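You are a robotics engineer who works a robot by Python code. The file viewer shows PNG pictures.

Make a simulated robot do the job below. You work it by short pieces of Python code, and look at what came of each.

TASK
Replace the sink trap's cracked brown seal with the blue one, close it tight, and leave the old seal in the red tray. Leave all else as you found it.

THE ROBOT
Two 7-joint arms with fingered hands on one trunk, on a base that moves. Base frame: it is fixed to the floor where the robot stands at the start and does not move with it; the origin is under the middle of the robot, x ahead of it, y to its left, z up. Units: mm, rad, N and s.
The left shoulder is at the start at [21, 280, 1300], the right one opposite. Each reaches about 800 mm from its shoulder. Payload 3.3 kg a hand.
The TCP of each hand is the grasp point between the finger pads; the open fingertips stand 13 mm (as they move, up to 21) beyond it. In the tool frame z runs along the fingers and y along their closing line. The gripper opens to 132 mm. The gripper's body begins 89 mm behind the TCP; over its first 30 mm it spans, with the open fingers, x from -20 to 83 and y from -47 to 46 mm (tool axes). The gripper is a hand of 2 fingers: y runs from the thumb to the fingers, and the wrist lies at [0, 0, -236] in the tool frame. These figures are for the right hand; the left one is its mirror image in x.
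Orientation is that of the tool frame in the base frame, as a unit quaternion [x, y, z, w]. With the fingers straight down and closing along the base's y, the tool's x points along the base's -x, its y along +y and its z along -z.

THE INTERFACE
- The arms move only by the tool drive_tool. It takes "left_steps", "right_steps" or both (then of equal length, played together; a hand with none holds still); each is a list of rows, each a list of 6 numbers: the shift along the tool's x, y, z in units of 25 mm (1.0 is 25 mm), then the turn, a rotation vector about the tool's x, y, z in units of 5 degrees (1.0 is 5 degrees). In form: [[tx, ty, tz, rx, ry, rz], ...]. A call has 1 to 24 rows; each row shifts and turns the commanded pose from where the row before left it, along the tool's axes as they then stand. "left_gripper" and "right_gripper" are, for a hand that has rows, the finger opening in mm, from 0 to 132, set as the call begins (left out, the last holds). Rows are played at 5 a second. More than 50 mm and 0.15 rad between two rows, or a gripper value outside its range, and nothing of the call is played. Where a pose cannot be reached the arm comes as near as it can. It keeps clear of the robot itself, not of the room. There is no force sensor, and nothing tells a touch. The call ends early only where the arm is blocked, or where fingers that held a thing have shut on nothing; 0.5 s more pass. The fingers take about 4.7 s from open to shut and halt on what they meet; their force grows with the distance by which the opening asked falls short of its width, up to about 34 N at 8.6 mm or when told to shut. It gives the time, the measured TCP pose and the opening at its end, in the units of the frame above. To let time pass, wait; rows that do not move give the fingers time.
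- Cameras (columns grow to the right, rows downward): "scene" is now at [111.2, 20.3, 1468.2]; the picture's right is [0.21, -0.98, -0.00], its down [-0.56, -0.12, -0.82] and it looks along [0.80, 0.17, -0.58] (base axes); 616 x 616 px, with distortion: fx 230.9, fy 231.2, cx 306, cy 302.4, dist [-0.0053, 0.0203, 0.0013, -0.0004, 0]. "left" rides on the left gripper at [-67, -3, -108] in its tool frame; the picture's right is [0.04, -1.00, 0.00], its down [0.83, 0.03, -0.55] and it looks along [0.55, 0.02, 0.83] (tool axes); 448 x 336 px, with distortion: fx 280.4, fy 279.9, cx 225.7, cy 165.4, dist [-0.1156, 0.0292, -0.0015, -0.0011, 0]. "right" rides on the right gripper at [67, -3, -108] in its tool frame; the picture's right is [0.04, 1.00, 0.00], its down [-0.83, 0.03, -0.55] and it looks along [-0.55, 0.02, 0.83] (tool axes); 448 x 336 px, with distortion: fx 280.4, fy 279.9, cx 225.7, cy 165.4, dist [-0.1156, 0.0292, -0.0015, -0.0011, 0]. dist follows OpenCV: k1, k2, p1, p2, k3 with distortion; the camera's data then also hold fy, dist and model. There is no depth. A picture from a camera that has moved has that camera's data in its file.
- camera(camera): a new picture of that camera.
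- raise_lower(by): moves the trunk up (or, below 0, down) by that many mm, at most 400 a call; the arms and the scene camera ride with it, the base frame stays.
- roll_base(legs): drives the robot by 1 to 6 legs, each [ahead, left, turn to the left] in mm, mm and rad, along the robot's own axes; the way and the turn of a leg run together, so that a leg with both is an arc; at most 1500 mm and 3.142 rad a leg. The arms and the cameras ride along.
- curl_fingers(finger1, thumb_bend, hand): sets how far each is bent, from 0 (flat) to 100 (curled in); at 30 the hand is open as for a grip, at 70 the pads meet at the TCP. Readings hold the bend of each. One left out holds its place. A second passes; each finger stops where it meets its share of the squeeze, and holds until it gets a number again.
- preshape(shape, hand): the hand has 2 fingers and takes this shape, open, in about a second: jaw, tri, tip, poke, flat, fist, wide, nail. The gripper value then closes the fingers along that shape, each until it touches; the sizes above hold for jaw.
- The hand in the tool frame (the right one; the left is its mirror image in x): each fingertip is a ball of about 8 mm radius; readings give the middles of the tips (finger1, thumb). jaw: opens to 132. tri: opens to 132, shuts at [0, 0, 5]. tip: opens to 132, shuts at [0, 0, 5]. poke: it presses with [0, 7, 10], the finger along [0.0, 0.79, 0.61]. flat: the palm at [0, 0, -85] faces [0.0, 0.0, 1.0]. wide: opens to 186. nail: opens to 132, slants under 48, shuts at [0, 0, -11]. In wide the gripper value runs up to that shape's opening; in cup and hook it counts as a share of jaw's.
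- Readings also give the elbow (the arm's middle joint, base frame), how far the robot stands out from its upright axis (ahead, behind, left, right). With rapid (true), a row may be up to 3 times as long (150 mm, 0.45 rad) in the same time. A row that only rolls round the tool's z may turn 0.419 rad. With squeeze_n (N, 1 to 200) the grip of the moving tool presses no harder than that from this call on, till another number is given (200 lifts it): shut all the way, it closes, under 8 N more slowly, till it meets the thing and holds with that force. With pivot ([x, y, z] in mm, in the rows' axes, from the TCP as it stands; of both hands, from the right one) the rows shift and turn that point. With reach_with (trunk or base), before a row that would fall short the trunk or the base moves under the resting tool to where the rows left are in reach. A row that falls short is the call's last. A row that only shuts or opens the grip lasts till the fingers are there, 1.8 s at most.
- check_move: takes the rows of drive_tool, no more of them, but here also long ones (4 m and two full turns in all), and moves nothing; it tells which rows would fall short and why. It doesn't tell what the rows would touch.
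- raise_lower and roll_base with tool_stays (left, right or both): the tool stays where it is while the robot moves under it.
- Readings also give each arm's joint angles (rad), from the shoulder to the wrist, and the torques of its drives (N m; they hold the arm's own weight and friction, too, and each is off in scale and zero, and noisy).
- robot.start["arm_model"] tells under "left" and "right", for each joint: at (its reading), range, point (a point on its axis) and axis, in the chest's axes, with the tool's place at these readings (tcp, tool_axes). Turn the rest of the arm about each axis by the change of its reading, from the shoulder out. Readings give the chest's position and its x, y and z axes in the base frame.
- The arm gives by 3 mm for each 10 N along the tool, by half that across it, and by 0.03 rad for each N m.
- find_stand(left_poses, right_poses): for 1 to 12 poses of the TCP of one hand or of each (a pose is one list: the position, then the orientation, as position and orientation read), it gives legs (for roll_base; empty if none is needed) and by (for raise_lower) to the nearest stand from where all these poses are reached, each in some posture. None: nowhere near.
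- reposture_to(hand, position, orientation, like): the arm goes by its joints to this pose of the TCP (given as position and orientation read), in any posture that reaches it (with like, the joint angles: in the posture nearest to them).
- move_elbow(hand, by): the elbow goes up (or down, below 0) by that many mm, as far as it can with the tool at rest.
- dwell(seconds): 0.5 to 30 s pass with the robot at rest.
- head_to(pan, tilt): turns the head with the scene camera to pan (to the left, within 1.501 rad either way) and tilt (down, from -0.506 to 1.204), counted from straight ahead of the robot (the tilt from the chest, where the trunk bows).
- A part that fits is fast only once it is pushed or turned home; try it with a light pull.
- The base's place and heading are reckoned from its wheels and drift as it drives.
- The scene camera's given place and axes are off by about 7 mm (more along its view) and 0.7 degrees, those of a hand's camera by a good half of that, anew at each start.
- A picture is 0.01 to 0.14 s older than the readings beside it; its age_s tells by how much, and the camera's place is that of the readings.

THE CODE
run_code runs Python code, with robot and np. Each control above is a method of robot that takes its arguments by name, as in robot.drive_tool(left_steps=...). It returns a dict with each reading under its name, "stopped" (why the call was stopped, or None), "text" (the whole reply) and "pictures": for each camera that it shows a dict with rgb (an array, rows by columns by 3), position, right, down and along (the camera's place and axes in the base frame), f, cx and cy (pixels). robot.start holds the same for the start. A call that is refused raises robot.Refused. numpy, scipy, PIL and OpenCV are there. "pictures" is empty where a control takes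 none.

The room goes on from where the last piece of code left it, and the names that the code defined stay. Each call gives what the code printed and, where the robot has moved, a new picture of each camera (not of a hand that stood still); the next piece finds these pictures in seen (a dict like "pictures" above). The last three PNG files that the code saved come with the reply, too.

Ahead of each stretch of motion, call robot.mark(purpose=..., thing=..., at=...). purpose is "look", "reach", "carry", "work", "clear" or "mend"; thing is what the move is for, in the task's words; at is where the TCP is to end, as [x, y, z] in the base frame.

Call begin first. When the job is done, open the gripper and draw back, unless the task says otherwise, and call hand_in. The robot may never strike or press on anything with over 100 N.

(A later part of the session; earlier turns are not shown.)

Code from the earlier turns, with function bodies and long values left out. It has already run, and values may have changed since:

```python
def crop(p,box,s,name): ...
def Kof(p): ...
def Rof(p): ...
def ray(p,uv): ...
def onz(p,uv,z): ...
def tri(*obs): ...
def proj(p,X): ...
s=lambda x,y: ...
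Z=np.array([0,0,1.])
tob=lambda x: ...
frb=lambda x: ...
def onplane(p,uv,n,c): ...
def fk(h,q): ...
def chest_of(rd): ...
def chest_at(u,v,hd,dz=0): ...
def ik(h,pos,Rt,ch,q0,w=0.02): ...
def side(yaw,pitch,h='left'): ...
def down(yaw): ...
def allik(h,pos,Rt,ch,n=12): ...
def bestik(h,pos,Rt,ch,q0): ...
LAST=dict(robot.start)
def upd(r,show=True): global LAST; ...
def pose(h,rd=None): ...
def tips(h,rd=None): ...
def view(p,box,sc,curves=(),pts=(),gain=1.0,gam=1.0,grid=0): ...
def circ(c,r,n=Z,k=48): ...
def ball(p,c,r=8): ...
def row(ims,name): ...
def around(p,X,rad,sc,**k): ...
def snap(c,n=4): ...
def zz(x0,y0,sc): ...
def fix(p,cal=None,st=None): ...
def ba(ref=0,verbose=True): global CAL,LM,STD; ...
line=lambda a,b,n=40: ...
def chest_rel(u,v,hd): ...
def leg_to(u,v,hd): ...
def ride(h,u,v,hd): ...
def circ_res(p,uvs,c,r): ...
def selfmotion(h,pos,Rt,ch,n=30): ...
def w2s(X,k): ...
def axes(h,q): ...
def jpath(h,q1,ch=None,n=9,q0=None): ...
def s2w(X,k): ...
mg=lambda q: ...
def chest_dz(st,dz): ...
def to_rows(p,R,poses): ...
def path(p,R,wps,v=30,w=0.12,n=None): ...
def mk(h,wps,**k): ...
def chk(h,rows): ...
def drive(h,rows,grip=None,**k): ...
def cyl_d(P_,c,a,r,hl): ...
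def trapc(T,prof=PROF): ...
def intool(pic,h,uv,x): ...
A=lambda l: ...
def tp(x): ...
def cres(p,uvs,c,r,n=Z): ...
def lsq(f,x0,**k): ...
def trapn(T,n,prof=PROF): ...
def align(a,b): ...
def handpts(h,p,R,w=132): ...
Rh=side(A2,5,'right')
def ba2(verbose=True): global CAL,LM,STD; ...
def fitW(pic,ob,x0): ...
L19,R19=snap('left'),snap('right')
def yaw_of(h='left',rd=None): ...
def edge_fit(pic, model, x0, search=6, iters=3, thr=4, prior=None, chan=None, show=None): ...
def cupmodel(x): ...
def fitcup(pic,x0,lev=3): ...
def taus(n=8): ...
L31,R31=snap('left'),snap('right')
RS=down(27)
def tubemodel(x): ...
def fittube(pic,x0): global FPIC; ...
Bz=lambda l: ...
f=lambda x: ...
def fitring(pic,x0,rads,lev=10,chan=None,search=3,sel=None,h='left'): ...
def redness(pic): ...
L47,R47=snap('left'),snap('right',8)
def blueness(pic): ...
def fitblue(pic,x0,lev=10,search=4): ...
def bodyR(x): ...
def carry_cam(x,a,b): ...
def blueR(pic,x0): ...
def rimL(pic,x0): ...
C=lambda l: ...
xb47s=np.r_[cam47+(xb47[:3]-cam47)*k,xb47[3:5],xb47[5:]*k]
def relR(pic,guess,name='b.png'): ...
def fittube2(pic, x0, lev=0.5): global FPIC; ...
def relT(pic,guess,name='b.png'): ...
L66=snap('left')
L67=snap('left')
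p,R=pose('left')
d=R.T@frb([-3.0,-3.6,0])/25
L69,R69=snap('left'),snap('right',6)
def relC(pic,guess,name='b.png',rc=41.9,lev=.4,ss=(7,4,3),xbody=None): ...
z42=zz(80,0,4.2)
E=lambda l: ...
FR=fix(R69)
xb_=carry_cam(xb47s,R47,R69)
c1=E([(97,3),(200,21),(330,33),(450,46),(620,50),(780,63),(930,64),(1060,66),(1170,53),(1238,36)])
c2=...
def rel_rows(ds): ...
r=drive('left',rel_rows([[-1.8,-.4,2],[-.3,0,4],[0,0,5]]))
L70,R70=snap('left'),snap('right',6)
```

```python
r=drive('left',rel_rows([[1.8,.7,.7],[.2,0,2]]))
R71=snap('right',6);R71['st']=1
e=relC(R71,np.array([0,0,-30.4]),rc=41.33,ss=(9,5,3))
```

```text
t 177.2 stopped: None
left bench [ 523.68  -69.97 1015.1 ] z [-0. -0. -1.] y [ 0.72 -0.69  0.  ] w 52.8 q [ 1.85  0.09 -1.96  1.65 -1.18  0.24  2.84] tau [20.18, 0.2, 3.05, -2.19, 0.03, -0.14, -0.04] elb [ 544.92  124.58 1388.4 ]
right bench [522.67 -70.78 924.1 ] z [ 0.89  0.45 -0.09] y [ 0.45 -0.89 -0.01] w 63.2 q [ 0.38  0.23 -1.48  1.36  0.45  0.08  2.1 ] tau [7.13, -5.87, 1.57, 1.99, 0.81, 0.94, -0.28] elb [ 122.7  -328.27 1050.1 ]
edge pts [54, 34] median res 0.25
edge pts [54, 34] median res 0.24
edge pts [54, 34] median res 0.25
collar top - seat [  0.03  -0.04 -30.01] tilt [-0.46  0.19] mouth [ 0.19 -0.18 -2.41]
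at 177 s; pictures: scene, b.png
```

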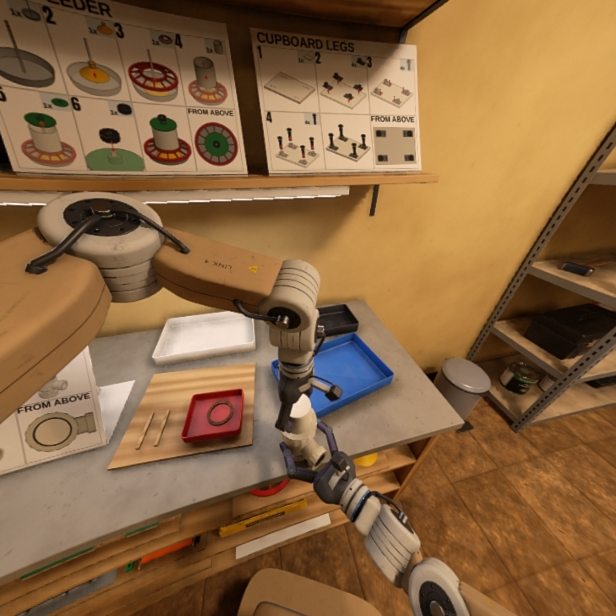

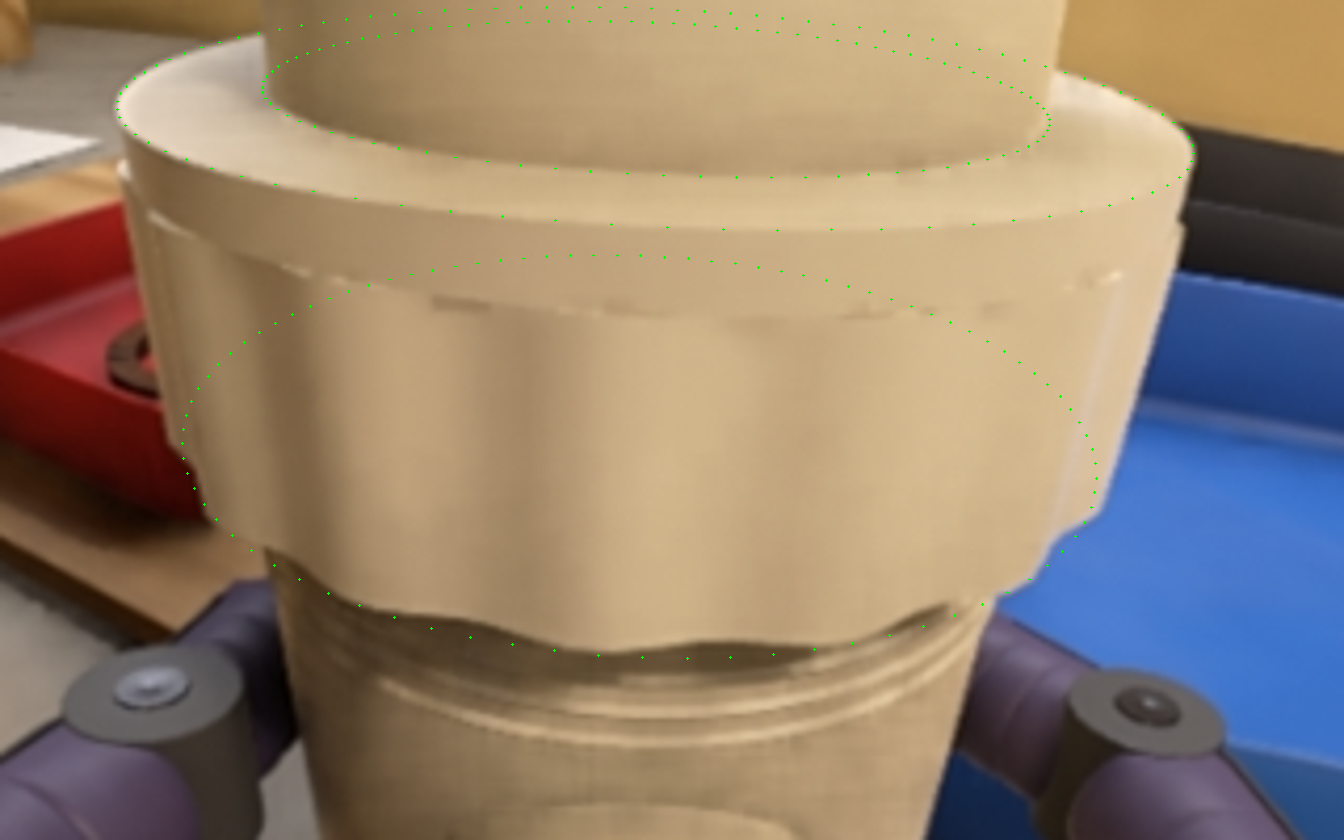

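```python
r=drive('left',[[0,0,a/25,0,0,0] for a in (2,2,2,1.5)])
R72,L72=snap('right',6),snap('left');R72['st']=L72['st']=1
e=relC(R72,np.array([0,0,-24.]),rc=41.33,ss=(9,5,3))
```

```text
t 178.1 stopped: None
left bench [ 525.05  -69.67 1009.  ] z [-0. -0. -1.] y [ 0.72 -0.69  0.  ] w 52.8 q [ 1.83  0.08 -1.97  1.65 -1.18  0.23  2.83] tau [21.59, 0.47, 3.29, -2.06, -0.31, -0.53, 0.07] elb [ 545.81  122.96 1379.9 ]
right bench [523.08 -70.77 924.3 ] z [ 0.89  0.45 -0.08] y [ 0.45 -0.89 -0.01] w 63.1 q [ 0.38  0.23 -1.48  1.36  0.45  0.08  2.1 ] tau [6.38, -6.18, 1.63, 1.51, 0.5, 0.82, -0.2] elb [ 122.7  -328.27 1050.1 ]
edge pts [54, 35] median res 0.24
edge pts [53, 35] median res 0.25
edge pts [53, 35] median res 0.25
collar top - seat [ -0.61  -0.06 -24.03] tilt [-0.88  0.15] mouth [-0.25 -0.19  3.57]
at 178 s; pictures: scene, left, b.png
```

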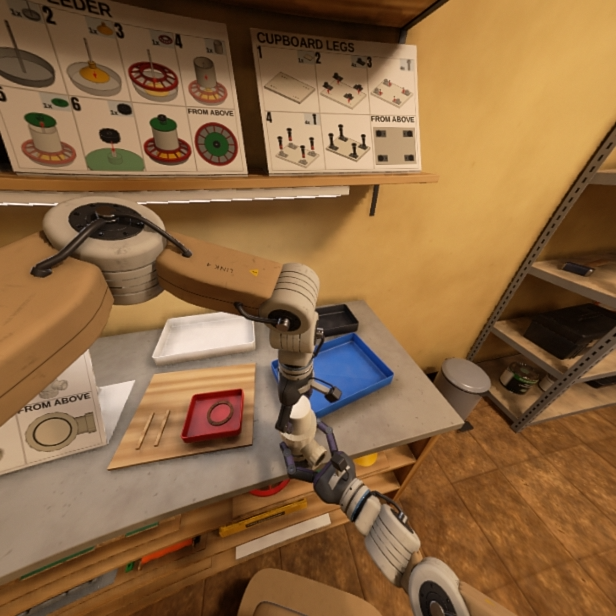

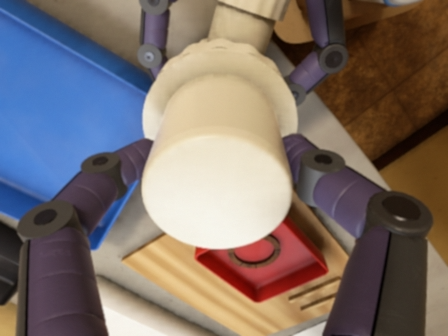

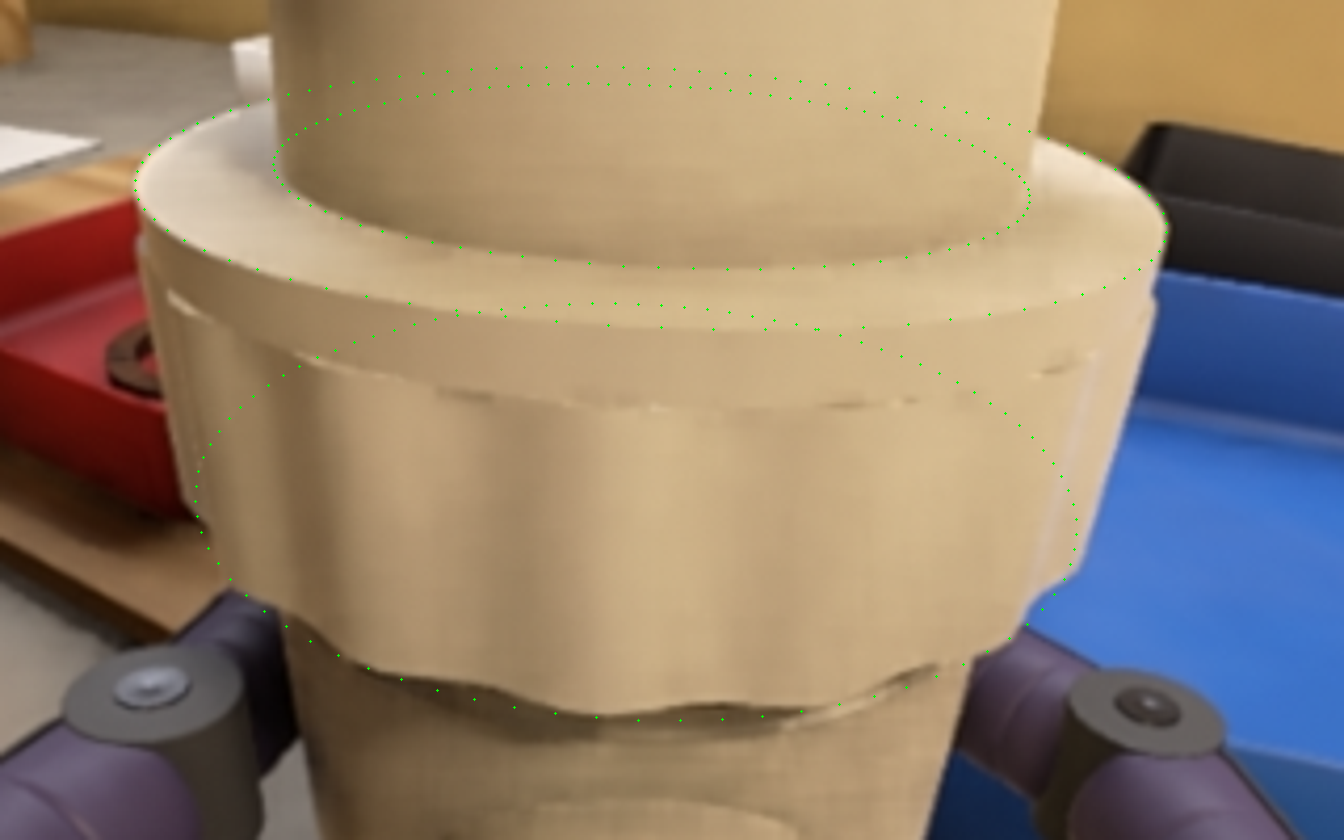

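```python
import inspect
p,R=pose('left')
robot.mark(purpose='work',thing="sink trap's cup (screw it shut)",at=list(map(float,p-[0,0,3])))
r=drive('left',[[0,0,.078/25,0,0,1.7]]*19)
def status():
    for h in('left','right'):
        p,R=pose(h);print(h,tob(p).round(2),'z',tob(R[:,2]).round(3),'w',LAST[h+'_grip_width'],'j7',LAST[h+'_joint angles'][6],'tq',LAST[h+'_joint torques'],LAST[h+'_fingertips'])
status()
Rp=snap('right',4);Rp['st']=1;Lp=snap('left',4);Lp['st']=1
relC(Rp,np.array([0,0,-23.]),rc=41.33,ss=(9,5,3))
```

```text
t 182.3 stopped: None
left bench [ 524.72  -68.52 1008.3 ] z [-0. -0. -1.] y [-0.9   0.43 -0.  ] w 52.9 q [ 2.01 -0.01 -2.25  1.7  -0.84  0.34  0.14] tau [18.88, -0.48, 2.62, -1.35, 0.31, 0.39, -0.08] elb [ 523.23  110.02 1425.8 ]
right bench [522.23 -70.7  923.5 ] z [ 0.89  0.45 -0.09] y [ 0.46 -0.89 -0.  ] w 63.2 q [ 0.38  0.23 -1.48  1.36  0.45  0.08  2.1 ] tau [7.02, -6.82, 1.76, 1.44, 0.83, 0.62, -0.18] elb [ 120.57 -326.7  1051.9 ]
left [ 524.72  -68.52 1008.3 ] z [-0. -0. -1.] w 52.9 j7 0.143 tq [18.88, -0.48, 2.62, -1.35, 0.31, 0.39, -0.08] [[-0.5, 34.7, 4.7], [0.6, -33.8, 3.0]]
right [522.23 -70.7  923.5 ] z [ 0.89  0.45 -0.09] w 63.2 j7 2.1 tq [7.02, -6.82, 1.76, 1.44, 0.83, 0.62, -0.18] [[-0.1, 40.2, 4.6], [0.1, -40.3, 4.0]]
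edge pts [54, 33] median res 0.23
edge pts [54, 32] median res 0.23
edge pts [54, 32] median res 0.27
collar top - seat [  0.51   0.2  -22.43] tilt [0.25 0.12] mouth [0.29 0.08 5.17]
at 182 s; pictures: scene, left, b.png
```

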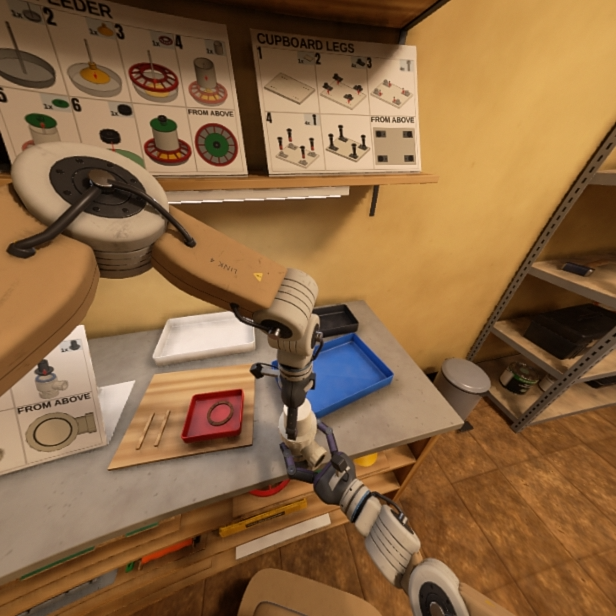

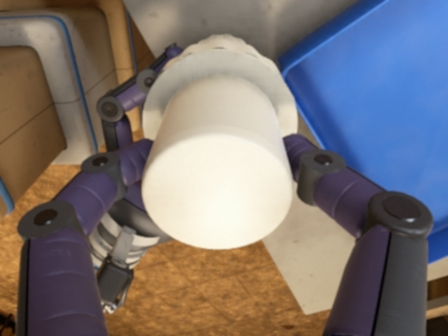

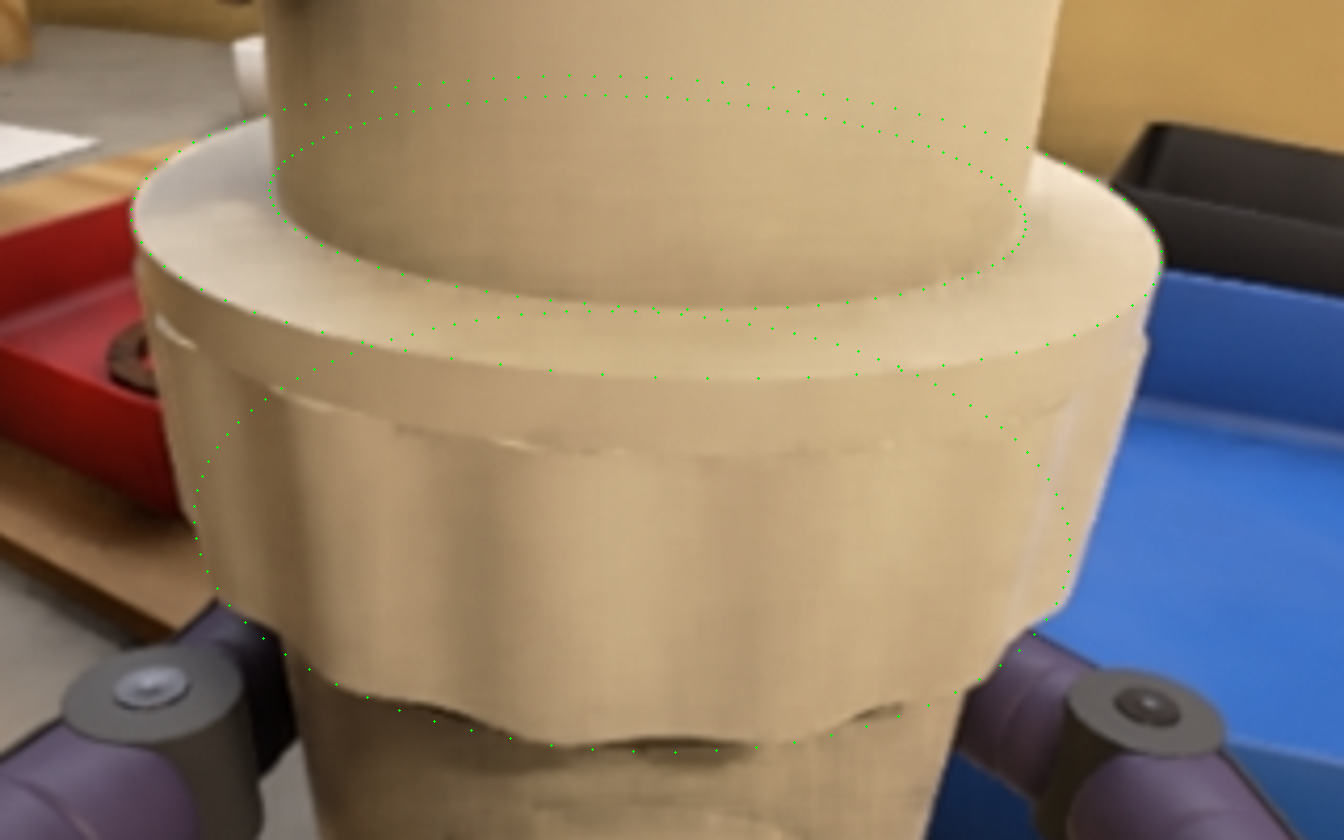

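```python
print(LAST["left joints allow a turn about the tool's z of"])
rows=[[0,0,.078/25,0,0,1.7]]*20
chk('left',rows)
r=drive('left',rows)
status()
Rp=snap('right',4);Rp['st']=1;Lp=snap('left',4);Lp['st']=1
relC(Rp,np.array([0,0,-21.]),rc=41.33,ss=(9,5,3))
print(LAST["left joints allow a turn about the tool's z of"])
```

```text
[3.316, -2.967]
20 rows: every row is in reach
left fingertips at the last pose, as now bent (base frame): [[513.0, -233.0, 1000.0], [455.0, -196.0, 1001.0]]
t 186.7 stopped: None
left bench [ 522.82  -70.22 1006.7 ] z [ 0. -0. -1.] y [ 0.96 -0.27  0.  ] w 52.9 q [ 2.05 -0.05 -2.32  1.71 -0.75  0.36 -2.78] tau [16.86, 0.43, 1.45, -2.04, -0.38, 0.14, -0.04] elb [ 512.18  102.21 1432.6 ]
right bench [522.9  -69.78 923.9 ] z [ 0.89  0.45 -0.09] y [ 0.45 -0.89 -0.  ] w 63.2 q [ 0.38  0.23 -1.48  1.36  0.45  0.07  2.1 ] tau [7.31, -4.73, 2.06, 1.42, 1.41, 0.79, -0.24] elb [ 119.95 -328.86 1052.9 ]
left [ 522.82  -70.22 1006.7 ] z [ 0. -0. -1.] w 52.9 j7 -2.777 tq [16.86, 0.43, 1.45, -2.04, -0.38, 0.14, -0.04] [[-0.5, 34.7, 4.7], [-0.1, -33.1, 5.0]]
right [522.9  -69.78 923.9 ] z [ 0.89  0.45 -0.09] w 63.2 j7 2.1 tq [7.31, -4.73, 2.06, 1.42, 1.41, 0.79, -0.24] [[0.1, 40.1, 4.5], [0.1, -40.3, 4.0]]
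edge pts [55, 33] median res 0.25
edge pts [54, 31] median res 0.24
edge pts [54, 31] median res 0.25
collar top - seat [  0.3    0.39 -20.97] tilt [-0.02  0.08] mouth [0.23 0.28 6.63]
[0.349, -5.934]
at 187 s; pictures: scene, left, b.png
```

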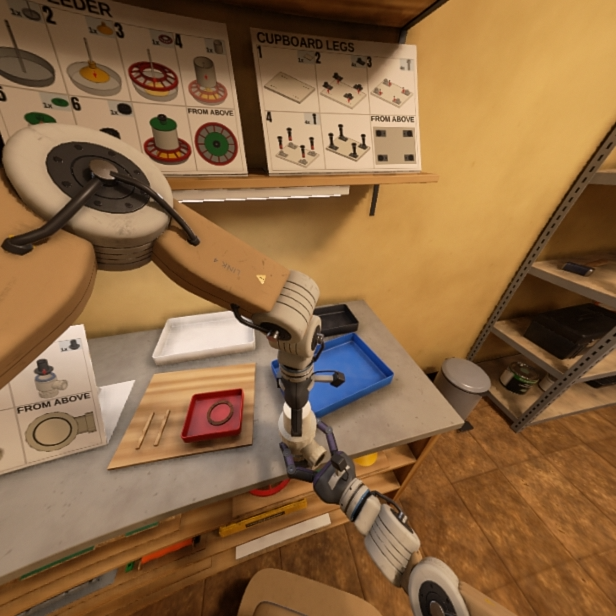

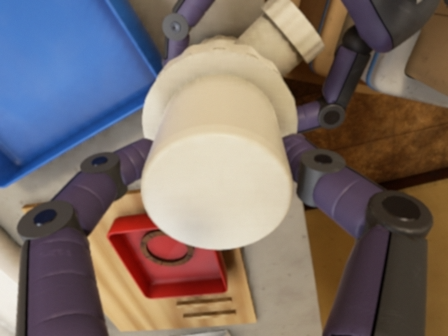

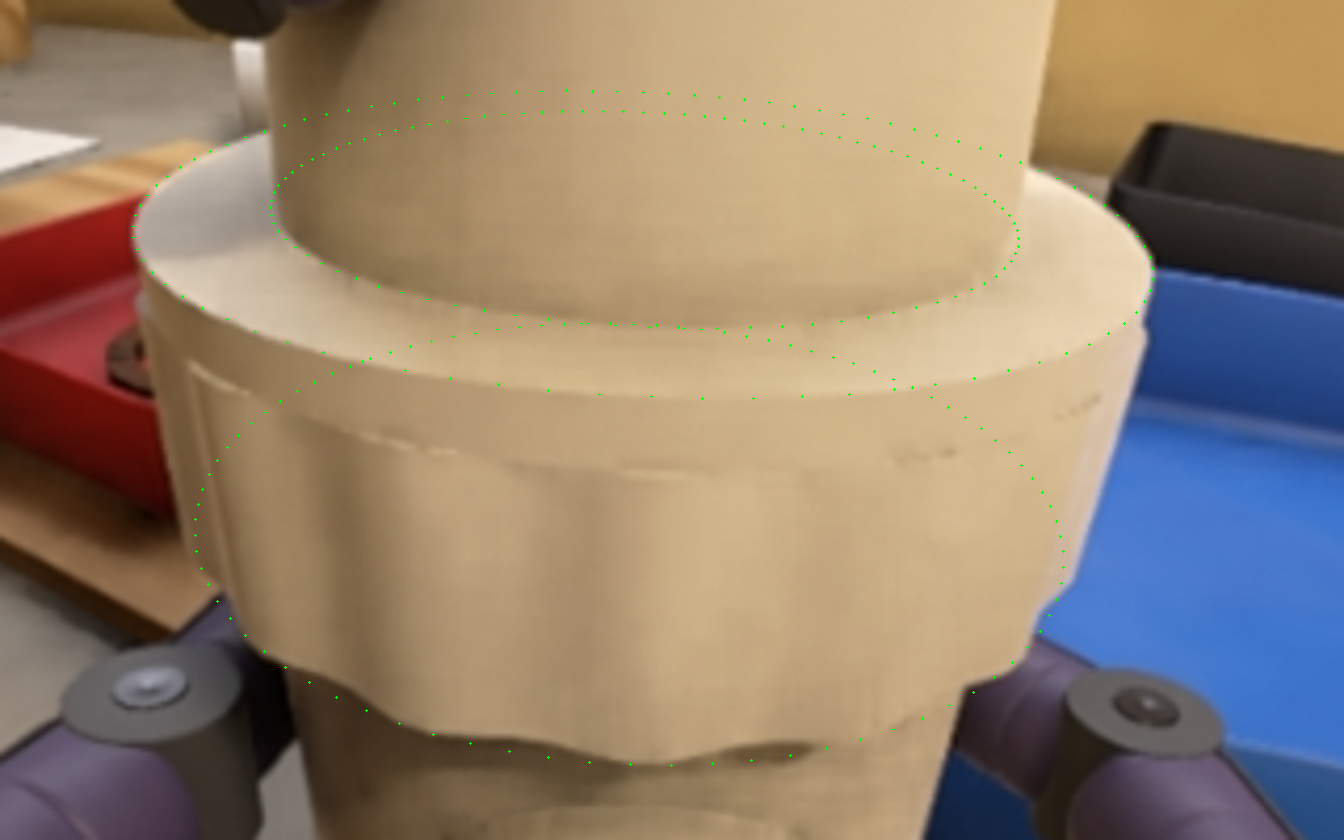

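```python
TURNED=331.5
p,R=pose('left')
robot.mark(purpose='reach',thing="sink trap's cup (grip anew to screw on)",at=list(map(float,p)))
r=drive('left',[[0]*6]+[[0,0,0,0,0,-331.5/5/14]]*14,75)
status()
Lp=snap('left',4);Lp['st']=1
xc2=fitcup(Lp,np.r_[frb([524.5,-70,978]),0,0])
```

```text
t 191.1 stopped: None
left bench [ 523.18  -70.74 1005.4 ] z [ 0. -0. -1.] y [ 0.73 -0.69  0.  ] w 75.2 q [ 1.77  0.09 -1.89  1.62 -1.26  0.17  2.81] tau [19.69, -0.35, 3.62, -1.88, -0.05, -0.15, 0.04] elb [ 551.75  124.38 1367.9 ]
right bench [522.93 -69.88 923.9 ] z [ 0.89  0.45 -0.09] y [ 0.45 -0.89 -0.01] w 63.2 q [ 0.38  0.23 -1.48  1.36  0.45  0.08  2.1 ] tau [6.63, -5.54, 1.95, 1.85, 0.87, 0.88, -0.21] elb [ 120.14 -328.08 1049.9 ]
left [ 523.18  -70.74 1005.4 ] z [ 0. -0. -1.] w 75.2 j7 2.805 tq [19.69, -0.35, 3.62, -1.88, -0.05, -0.15, 0.04] [[0.3, 44.8, 5.4], [0.6, -45.3, 5.6]]
right [522.93 -69.88 923.9 ] z [ 0.89  0.45 -0.09] w 63.2 j7 2.101 tq [6.63, -5.54, 1.95, 1.85, 0.87, 0.88, -0.21] [[0.1, 40.1, 4.5], [0.1, -40.3, 4.0]]
edge pts [77, 39] median res 0.31
collar top [522.38 -68.74 975.51] n [0.02 0.01 1.  ] in tool [ 0.94 -2.07 29.88] [1.09 0.58]
at 191 s; pictures: scene, left
```

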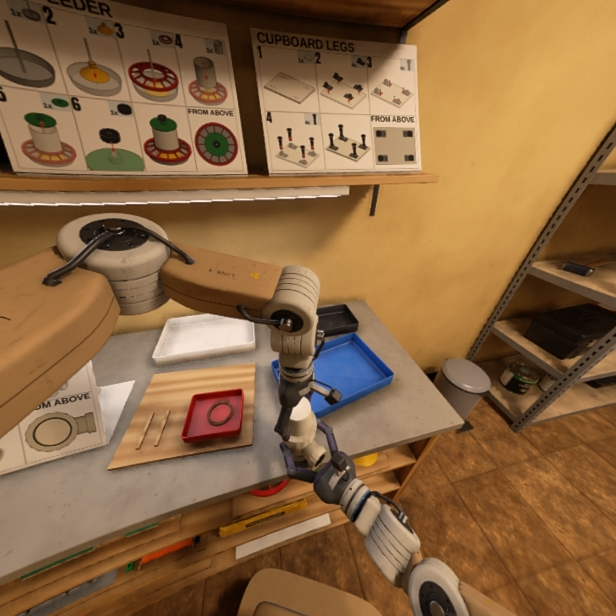

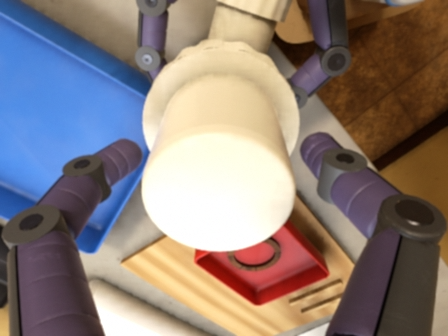

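```python
r=drive('left',[[.5/25,-1/25,0,0,0,0],[0]*6,[0]*6],0)
print(LAST['left_grip_width'])
Lp=snap('left',4);Lp['st']=1
xc2=fitcup(Lp,xc2)
if LAST['left_grip_width']>55:
    r=drive('left',[[0]*6]*2,0)
assert LAST['left_grip_width']<55
p,R=pose('left')
robot.mark(purpose='work',thing="sink trap's cup (screw it shut)",at=list(map(float,p-[0,0,3])))
r=drive('left',[[0,0,.078/25,0,0,1.7]]*20)
r=drive('left',[[0,0,.078/25,0,0,1.7]]*19)
TURNED+=331.5
status()
Rp=snap('right',4);Rp['st']=1;Lp=snap('left',4);Lp['st']=1
relC(Rp,np.array([0,0,-18.]),rc=41.33,ss=(9,5,3))
```

```text
t 192.1 stopped: None
left bench [ 525.02  -68.85 1004.4 ] z [ 0. -0. -1.] y [ 0.72 -0.69  0.  ] w 56.6 q [ 1.79  0.09 -1.92  1.63 -1.23  0.19  2.81] tau [20.08, -0.08, 3.52, -1.6, -0.05, -0.1, -0.01] elb [ 548.42  125.8  1370.7 ]
right bench [522.93 -69.88 924.  ] z [ 0.89  0.45 -0.09] y [ 0.45 -0.89 -0.01] w 63.2 q [ 0.38  0.23 -1.48  1.36  0.45  0.08  2.1 ] tau [6.34, -5.85, 1.31, 1.98, 0.83, 0.91, -0.2] elb [ 120.14 -328.08 1049.9 ]
56.6
edge pts [78, 35] median res 0.34
collar top [522.53 -68.33 977.02] n [0.02 0.01 1.  ] in tool [-1.26 -2.25 27.38] [1.11 0.44]
t 192.6 stopped: None
left bench [ 523.39  -69.32 1004.  ] z [ 0. -0. -1.] y [ 0.73 -0.69  0.  ] w 53.2 q [ 1.79  0.1  -1.92  1.64 -1.23  0.18  2.81] tau [21.35, 0.08, 3.95, -1.57, 0.09, -0.3, -0.01] elb [ 550.6   126.55 1374.  ]
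right bench [522.98 -70.07 924.  ] z [ 0.89  0.45 -0.09] y [ 0.45 -0.89 -0.01] w 63.2 q [ 0.38  0.23 -1.48  1.36  0.45  0.07  2.1 ] tau [6.6, -6.32, 1.69, 1.7, 0.63, 0.96, -0.25] elb [ 120.14 -328.08 1049.9 ]
t 197.0 stopped: None
left bench [ 523.82  -70.45 1001.8 ] z [ 0.   -0.01 -1.  ] y [-0.83  0.55 -0.  ] w 53.3 q [ 1.99 -0.01 -2.24  1.7  -0.86  0.33 -0.01] tau [20.15, 0.01, 2.0, -1.88, -0.44, 0.15, -0.07] elb [ 527.    109.24 1421.1 ]
right bench [522.47 -69.38 924.1 ] z [ 0.89  0.45 -0.09] y [ 0.45 -0.89 -0.  ] w 63.0 q [ 0.38  0.23 -1.48  1.37  0.45  0.07  2.1 ] tau [7.38, -4.54, 2.54, 0.67, 1.59, 0.52, -0.13] elb [ 120.8  -327.47 1050.3 ]
t 201.3 stopped: None
left bench [ 523.95  -68.74 1000.9 ] z [ 0.  0. -1.] y [ 0.96 -0.27  0.  ] w 53.3 q [ 2.05 -0.06 -2.34  1.71 -0.73  0.36 -2.77] tau [19.86, 0.45, 1.77, -3.2, -0.11, -0.26, -0.06] elb [ 515.52  101.1  1432.1 ]
right bench [523.17 -70.01 923.9 ] z [ 0.89  0.45 -0.09] y [ 0.45 -0.89 -0.01] w 63.0 q [ 0.38  0.23 -1.48  1.36  0.45  0.07  2.1 ] tau [6.17, -4.71, 1.82, 2.49, 0.75, 0.94, -0.23] elb [ 120.8  -327.47 1050.3 ]
left [ 523.95  -68.74 1000.9 ] z [ 0.  0. -1.] w 53.3 j7 -2.772 tq [19.86, 0.45, 1.77, -3.2, -0.11, -0.26, -0.06] [[0.1, 34.9, 5.1], [-0.1, -33.5, 4.7]]
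right [523.17 -70.01 923.9 ] z [ 0.89  0.45 -0.09] w 63.0 j7 2.101 tq [6.17, -4.71, 1.82, 2.49, 0.75, 0.94, -0.23] [[0.1, 40.1, 4.5], [0.1, -40.3, 4.0]]
edge pts [54, 34] median res 0.26
edge pts [54, 31] median res 0.27
edge pts [54, 31] median res 0.25
collar top - seat [  0.46   0.31 -18.28] tilt [-0.21  0.06] mouth [0.49 0.22 9.32]
at 201 s; pictures: scene, left, b.png
```

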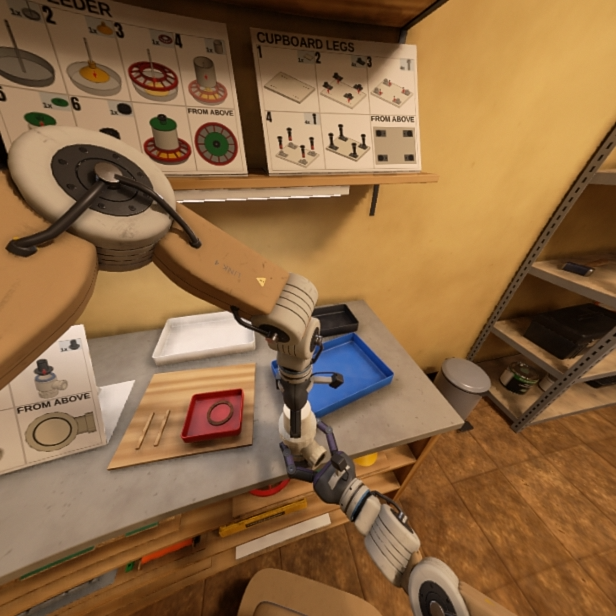

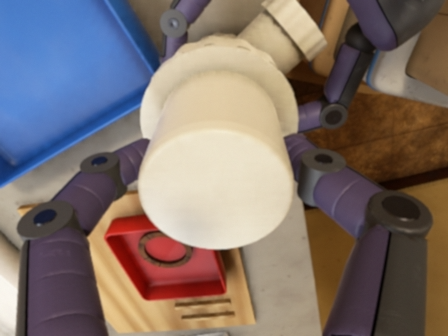

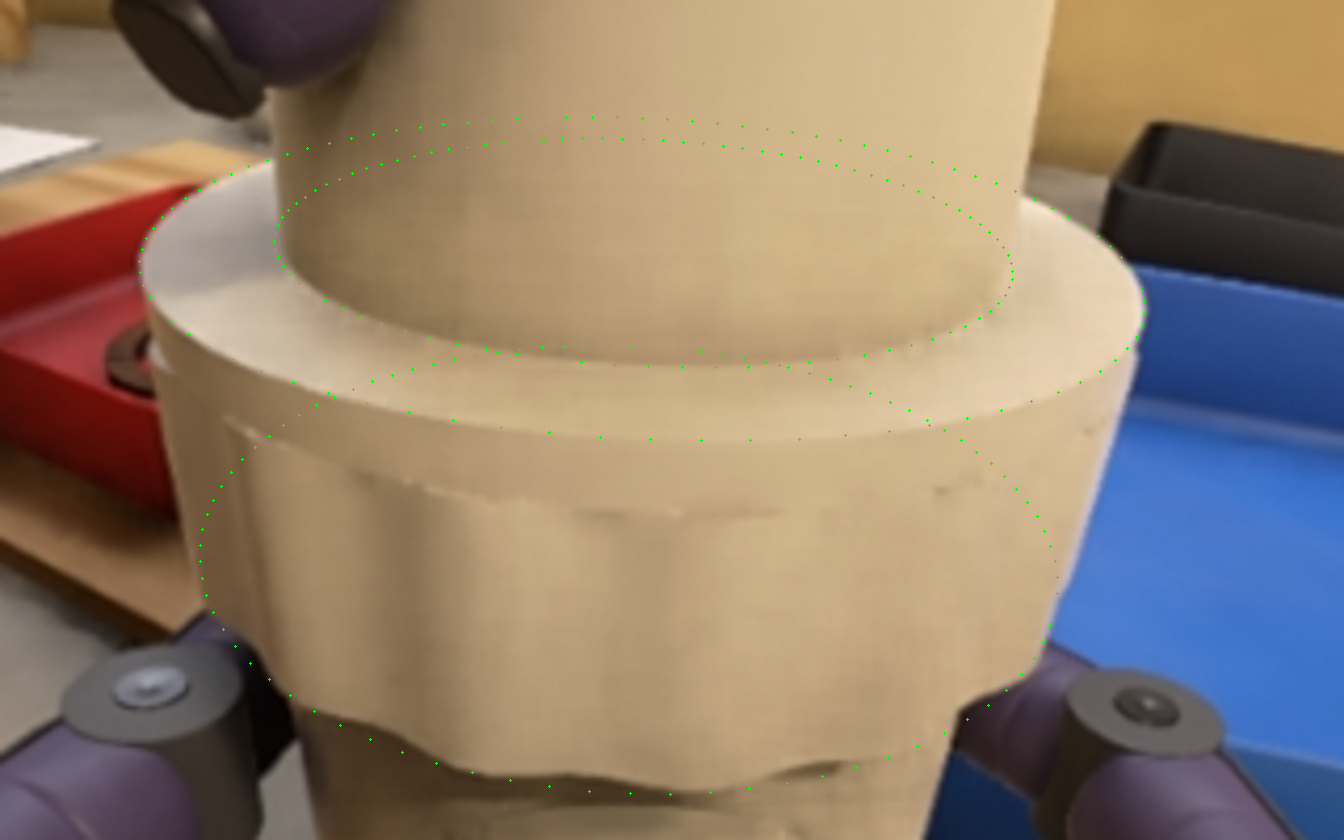

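```python
p,R=pose('left')
robot.mark(purpose='reach',thing="sink trap's cup (grip anew to screw on)",at=list(map(float,p)))
r=drive('left',[[0]*6]+[[0,0,0,0,0,-331.5/5/14]]*14,74)
Lp=snap('left',4);Lp['st']=1
xc2=fitcup(Lp,np.r_[frb([523,-69,973]),0,0])
p,R=pose('left');off=R.T@(tp(xc2)[0]-p);print(off)
assert np.hypot(off[0]-0.3,off[1]+1.3)<2.5
r=drive('left',[[0]*6]*2,0)
assert LAST['left_grip_width']<55
p,R=pose('left')
robot.mark(purpose='work',thing="sink trap's cup (screw it shut)",at=list(map(float,p-[0,0,3])))
r=drive('left',[[0,0,.07/25,0,0,1.7]]*20)
r=drive('left',[[0,0,.07/25,0,0,1.7]]*19)
TURNED+=331.5
status()
Rp=snap('right',4);Rp['st']=1;Lp=snap('left',4);Lp['st']=1
relC(Rp,np.array([0,0,-15.5]),rc=41.33,ss=(9,5,3))
```

```text
t 205.6 stopped: None
left bench [ 524.17  -68.78 1001.  ] z [ 0. -0. -1.] y [ 0.72 -0.69  0.  ] w 73.3 q [ 1.74  0.1  -1.86  1.62 -1.29  0.15  2.79] tau [20.88, -0.49, 3.72, -1.08, 0.02, -0.23, -0.01] elb [ 551.37  128.54 1360.4 ]
right bench [522.83 -69.9  923.9 ] z [ 0.89  0.45 -0.09] y [ 0.45 -0.89 -0.01] w 63.0 q [ 0.38  0.23 -1.48  1.36  0.45  0.07  2.1 ] tau [6.92, -6.01, 1.73, 1.82, 1.02, 0.95, -0.29] elb [ 120.6  -327.53 1052.6 ]
edge pts [84, 38] median res 0.43
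collar top [521.75 -70.46 974.48] n [0.02 0.02 1.  ] in tool [-2.87 -0.64 26.52] [1.33 0.21]
[-2.87 -0.64 26.52]
Traceback (most recent call last):
  File "code100", line 7, in <module>
    assert np.hypot(off[0]-0.3,off[1]+1.3)<2.5
           ^^^^^^^^^^^^^^^^^^^^^^^^^^^^^^^^^^^
AssertionError
at 206 s; pictures: scene, left
```

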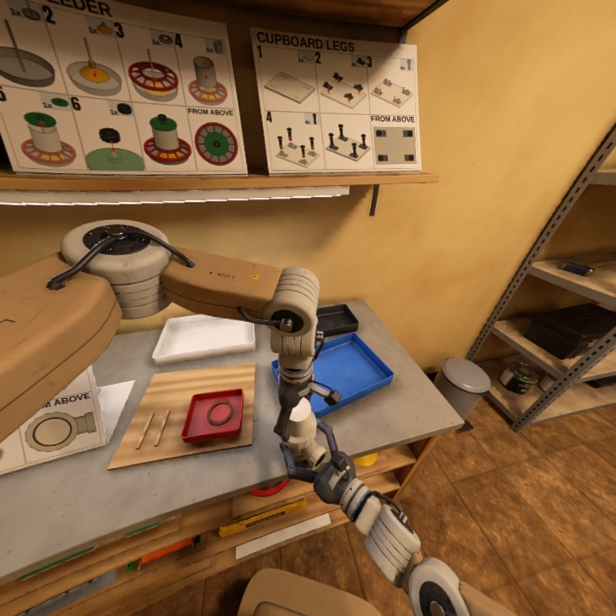

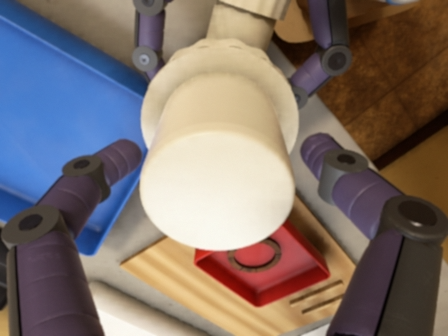

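```python
r=drive('left',[[-1.2/25,.4/25,0,0,0,0]]+[[0]*6]*4,0)
assert LAST['left_grip_width']<55
p,R=pose('left')
robot.mark(purpose='work',thing="sink trap's cup (screw it shut)",at=list(map(float,p-[0,0,3])))
r=drive('left',[[0,0,.07/25,0,0,1.7]]*20)
r=drive('left',[[0,0,.07/25,0,0,1.7]]*19)
TURNED+=331.5
status()
Rp=snap('right',4);Rp['st']=1;Lp=snap('left',4);Lp['st']=1
relC(Rp,np.array([0,0,-15.5]),rc=41.33,ss=(9,5,3))
```

```text
t 206.9 stopped: None
left bench [ 524.43  -70.38 1000.8 ] z [-0. -0. -1.] y [ 0.72 -0.69 -0.  ] w 53.3 q [ 1.74  0.1  -1.86  1.61 -1.29  0.15  2.78] tau [20.55, -0.18, 3.63, -1.34, 0.07, -0.41, 0.08] elb [ 554.21  124.89 1360.  ]
right bench [522.83 -69.9  924.  ] z [ 0.89  0.45 -0.09] y [ 0.46 -0.89 -0.  ] w 63.0 q [ 0.38  0.23 -1.48  1.36  0.45  0.08  2.1 ] tau [6.92, -5.2, 1.31, 1.98, 0.71, 0.94, -0.18] elb [ 120.6  -327.53 1052.6 ]
t 211.3 stopped: None
left bench [524.04 -70.49 999.1 ] z [-0. -0. -1.] y [-0.83  0.56  0.  ] w 53.3 q [ 1.99 -0.02 -2.25  1.69 -0.84  0.33 -0.01] tau [19.44, -0.02, 2.68, -2.13, 0.33, 0.4, -0.02] elb [ 525.13  104.22 1418.9 ]
right bench [521.91 -69.96 923.3 ] z [ 0.89  0.45 -0.09] y [ 0.45 -0.89 -0.01] w 63.0 q [ 0.38  0.23 -1.48  1.37  0.45  0.07  2.1 ] tau [7.87, -5.89, 1.91, 1.55, 1.06, 0.7, -0.25] elb [ 116.82 -329.57 1050.5 ]
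t 215.4 stopped: None
left bench [522.86 -70.   998.  ] z [ 0.  0. -1.] y [ 0.97 -0.26  0.  ] w 53.3 q [ 2.02 -0.04 -2.31  1.7  -0.77  0.35 -2.79] tau [18.7, 0.73, 1.25, -2.12, -0.21, -0.33, -0.01] elb [ 517.29  102.55 1425.2 ]
right bench [522.33 -70.68 923.4 ] z [ 0.89  0.45 -0.09] y [ 0.45 -0.89 -0.01] w 63.0 q [ 0.38  0.22 -1.48  1.36  0.45  0.08  2.1 ] tau [7.25, -5.72, 1.64, 1.45, 0.93, 1.01, -0.2] elb [ 118.84 -325.75 1052.  ]
left [522.86 -70.   998.  ] z [ 0.  0. -1.] w 53.3 j7 -2.789 tq [18.7, 0.73, 1.25, -2.12, -0.21, -0.33, -0.01] [[0.1, 35.0, 5.1], [-0.1, -34.7, 4.9]]
right [522.33 -70.68 923.4 ] z [ 0.89  0.45 -0.09] w 63.0 j7 2.101 tq [7.25, -5.72, 1.64, 1.45, 0.93, 1.01, -0.2] [[0.1, 40.1, 4.5], [0.1, -40.3, 4.0]]
edge pts [54, 34] median res 0.26
edge pts [53, 31] median res 0.25
edge pts [53, 31] median res 0.26
collar top - seat [  0.73   0.29 -15.58] tilt [-0.08 -0.03] mouth [ 0.69  0.25 12.02]
at 215 s; pictures: scene, left, b.png
```

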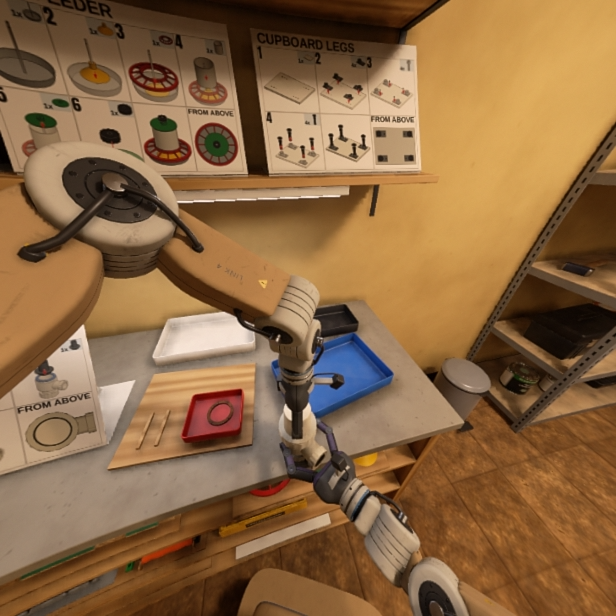

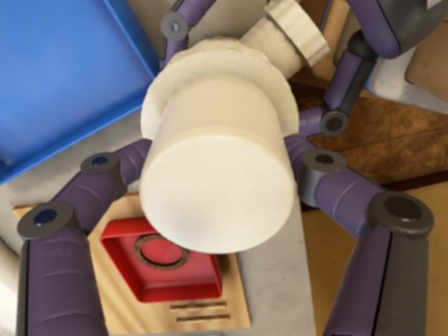

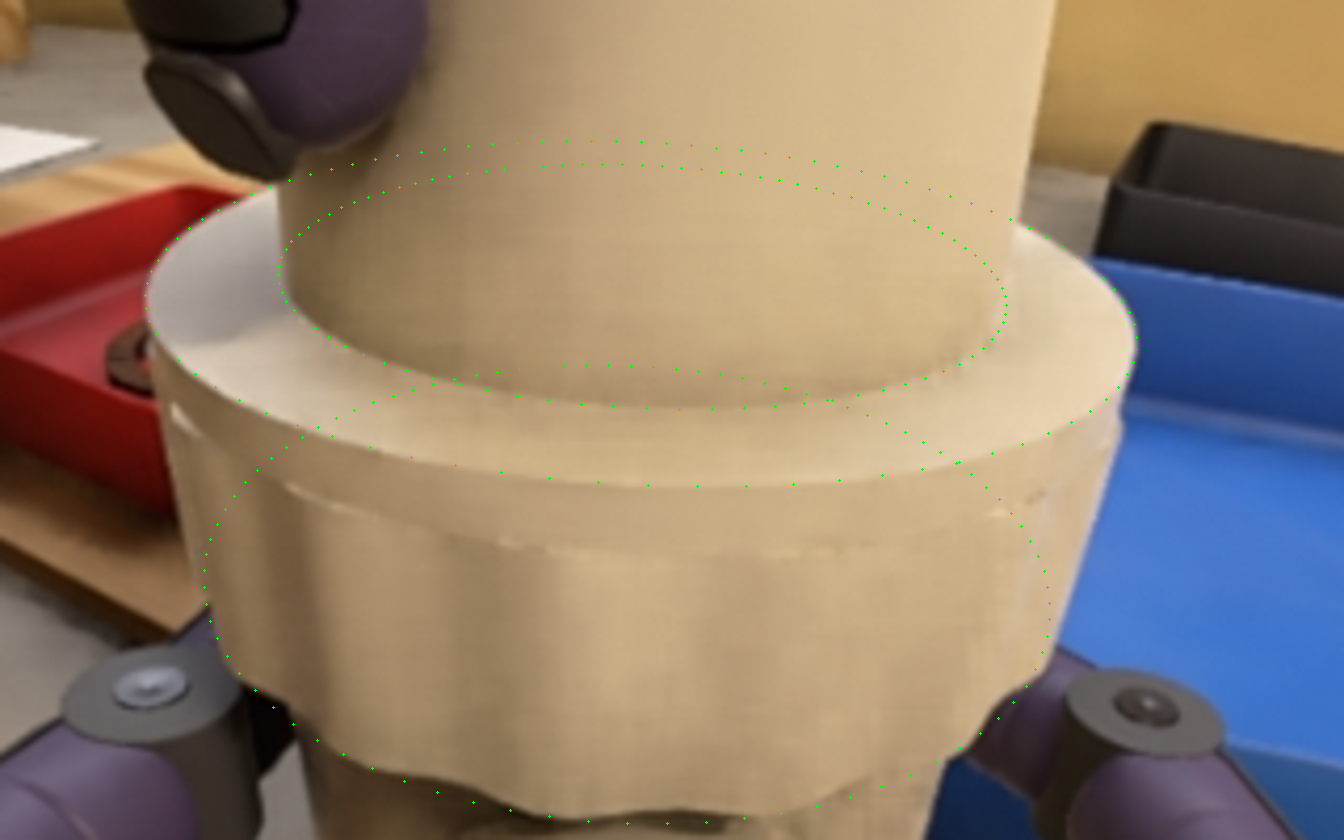

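```python
R3=Rp;L3=Lp
row([view(R19,(60,0,400,336),2.2),view(R3,(60,0,400,336),2.2)]).save('a.png')
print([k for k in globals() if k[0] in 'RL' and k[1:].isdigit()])
```

```text
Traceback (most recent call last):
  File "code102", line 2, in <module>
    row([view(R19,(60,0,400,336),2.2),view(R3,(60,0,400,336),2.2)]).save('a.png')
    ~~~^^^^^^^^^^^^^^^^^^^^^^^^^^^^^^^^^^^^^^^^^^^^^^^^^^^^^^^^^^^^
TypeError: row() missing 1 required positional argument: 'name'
at 215 s; pictures: none, as the robot has not moved
```

```python
row([view(R19,(60,0,400,336),2.2),view(R3,(60,0,400,336),2.2)],'a.png')
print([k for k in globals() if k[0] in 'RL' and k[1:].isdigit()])
for k in ['R19','R20','R21','R22','R23','R24','R25']:
    if k in globals():
        d=globals()[k]['rd'];print(k,d['clock'],d['left_joint angles'][6],d['left_joint torques'][6],d['left_grip_width'],d['right_grip_width'])
```

```text
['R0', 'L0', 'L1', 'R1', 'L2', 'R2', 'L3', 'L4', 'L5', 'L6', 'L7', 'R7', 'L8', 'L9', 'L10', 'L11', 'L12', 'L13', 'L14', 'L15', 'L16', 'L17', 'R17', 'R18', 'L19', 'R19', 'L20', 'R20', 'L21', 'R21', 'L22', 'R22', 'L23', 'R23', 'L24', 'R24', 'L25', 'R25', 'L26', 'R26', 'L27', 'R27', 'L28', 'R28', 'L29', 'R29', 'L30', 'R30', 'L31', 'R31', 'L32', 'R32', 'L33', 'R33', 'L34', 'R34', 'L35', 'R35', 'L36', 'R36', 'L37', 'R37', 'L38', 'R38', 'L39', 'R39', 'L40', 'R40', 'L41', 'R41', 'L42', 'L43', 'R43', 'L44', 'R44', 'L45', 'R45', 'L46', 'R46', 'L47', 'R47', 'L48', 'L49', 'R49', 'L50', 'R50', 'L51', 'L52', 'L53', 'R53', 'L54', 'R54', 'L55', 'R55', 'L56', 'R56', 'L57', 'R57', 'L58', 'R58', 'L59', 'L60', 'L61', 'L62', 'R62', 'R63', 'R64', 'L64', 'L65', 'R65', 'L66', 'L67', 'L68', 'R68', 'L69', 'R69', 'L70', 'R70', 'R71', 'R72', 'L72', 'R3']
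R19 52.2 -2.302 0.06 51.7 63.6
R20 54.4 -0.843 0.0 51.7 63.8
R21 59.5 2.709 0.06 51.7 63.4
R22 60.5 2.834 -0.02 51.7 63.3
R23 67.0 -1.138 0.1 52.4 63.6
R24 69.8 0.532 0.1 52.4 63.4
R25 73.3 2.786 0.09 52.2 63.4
at 215 s; pictures: a.png
```

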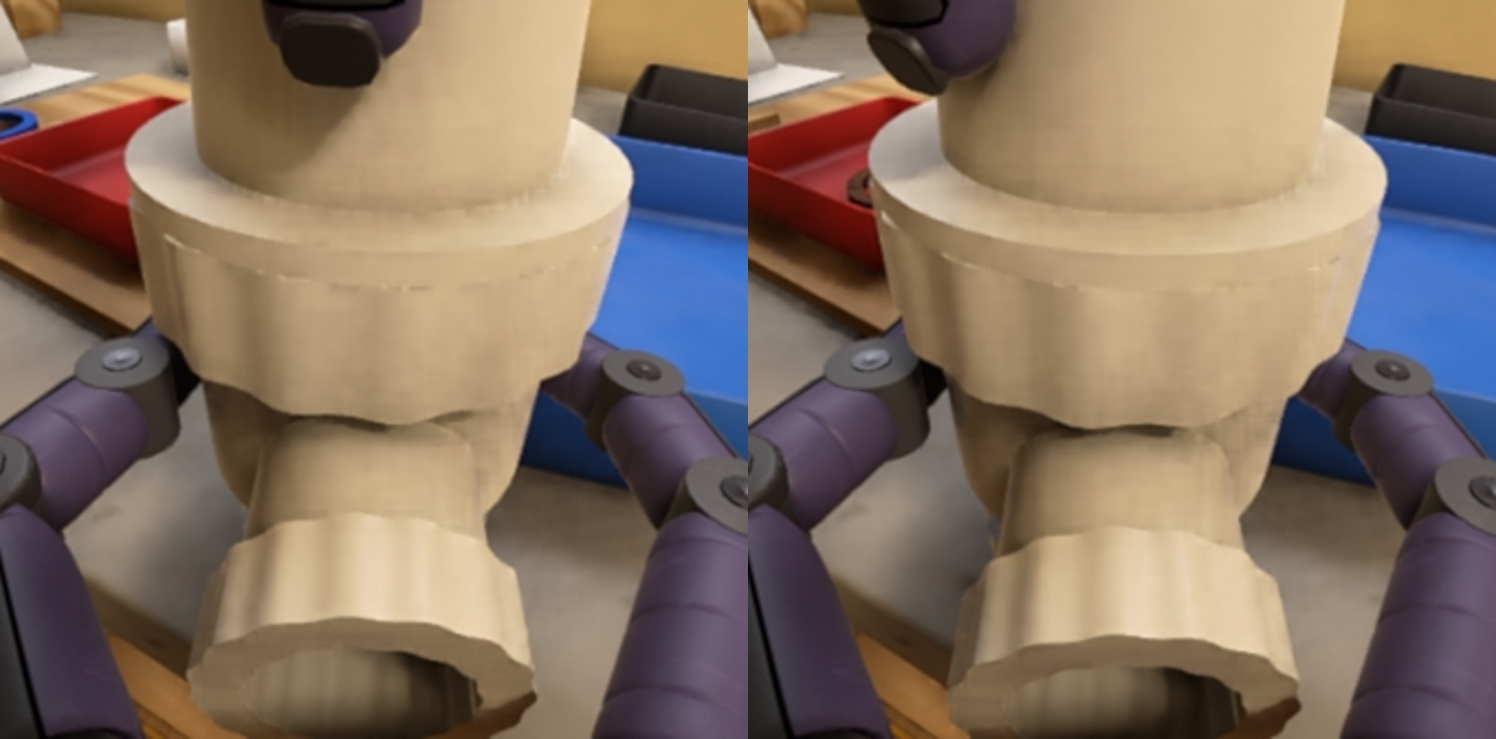

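```python
p,R=pose('left')
robot.mark(purpose='reach',thing="sink trap's cup (grip anew to tighten)",at=list(map(float,p)))
r=drive('left',[[0]*6]+[[0,0,0,0,0,-184/5/8]]*8,74)
Lp=snap('left',4);Lp['st']=1
xc2=fitcup(Lp,np.r_[frb([523,-69,970]),0,0])
Rp=snap('right',4);Rp['st']=1
relC(Rp,np.array([0,0,-15.5]),rc=41.33,ss=(9,5,3),name='/tmp/x.png')
print(tob(tp(carry_cam(xb47s,R47,Rp))[0]))
```

```text
t 218.6 stopped: None
left bench [523.48 -70.34 997.3 ] z [ 0.   -0.01 -1.  ] y [-0.98  0.2  -0.  ] w 74.6 q [ 1.77  0.09 -1.92  1.62 -1.22  0.17  0.24] tau [19.75, 0.21, 3.36, -1.71, -0.07, -0.14, 0.07] elb [ 550.31  122.19 1366.6 ]
right bench [522.2  -70.61 923.5 ] z [ 0.89  0.45 -0.09] y [ 0.46 -0.89 -0.01] w 63.0 q [ 0.38  0.23 -1.48  1.37  0.45  0.07  2.1 ] tau [6.65, -6.09, 2.04, 2.05, 0.96, 1.04, -0.21] elb [ 118.84 -325.75 1052.  ]
edge pts [87, 39] median res 0.30
collar top [525.14 -68.47 970.08] n [-0.   -0.03  1.  ] in tool [-2.31 -1.23 27.21] [ 1.9  -0.28]
edge pts [49, 33] median res 0.26
edge pts [48, 32] median res 0.28
edge pts [48, 32] median res 0.28
collar top - seat [  0.68   0.33 -15.6 ] tilt [ 0.09 -0.03] mouth [ 0.56  0.28 12.  ]
[523.08 -71.05 952.87]
at 219 s; pictures: scene, left, x.png
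```

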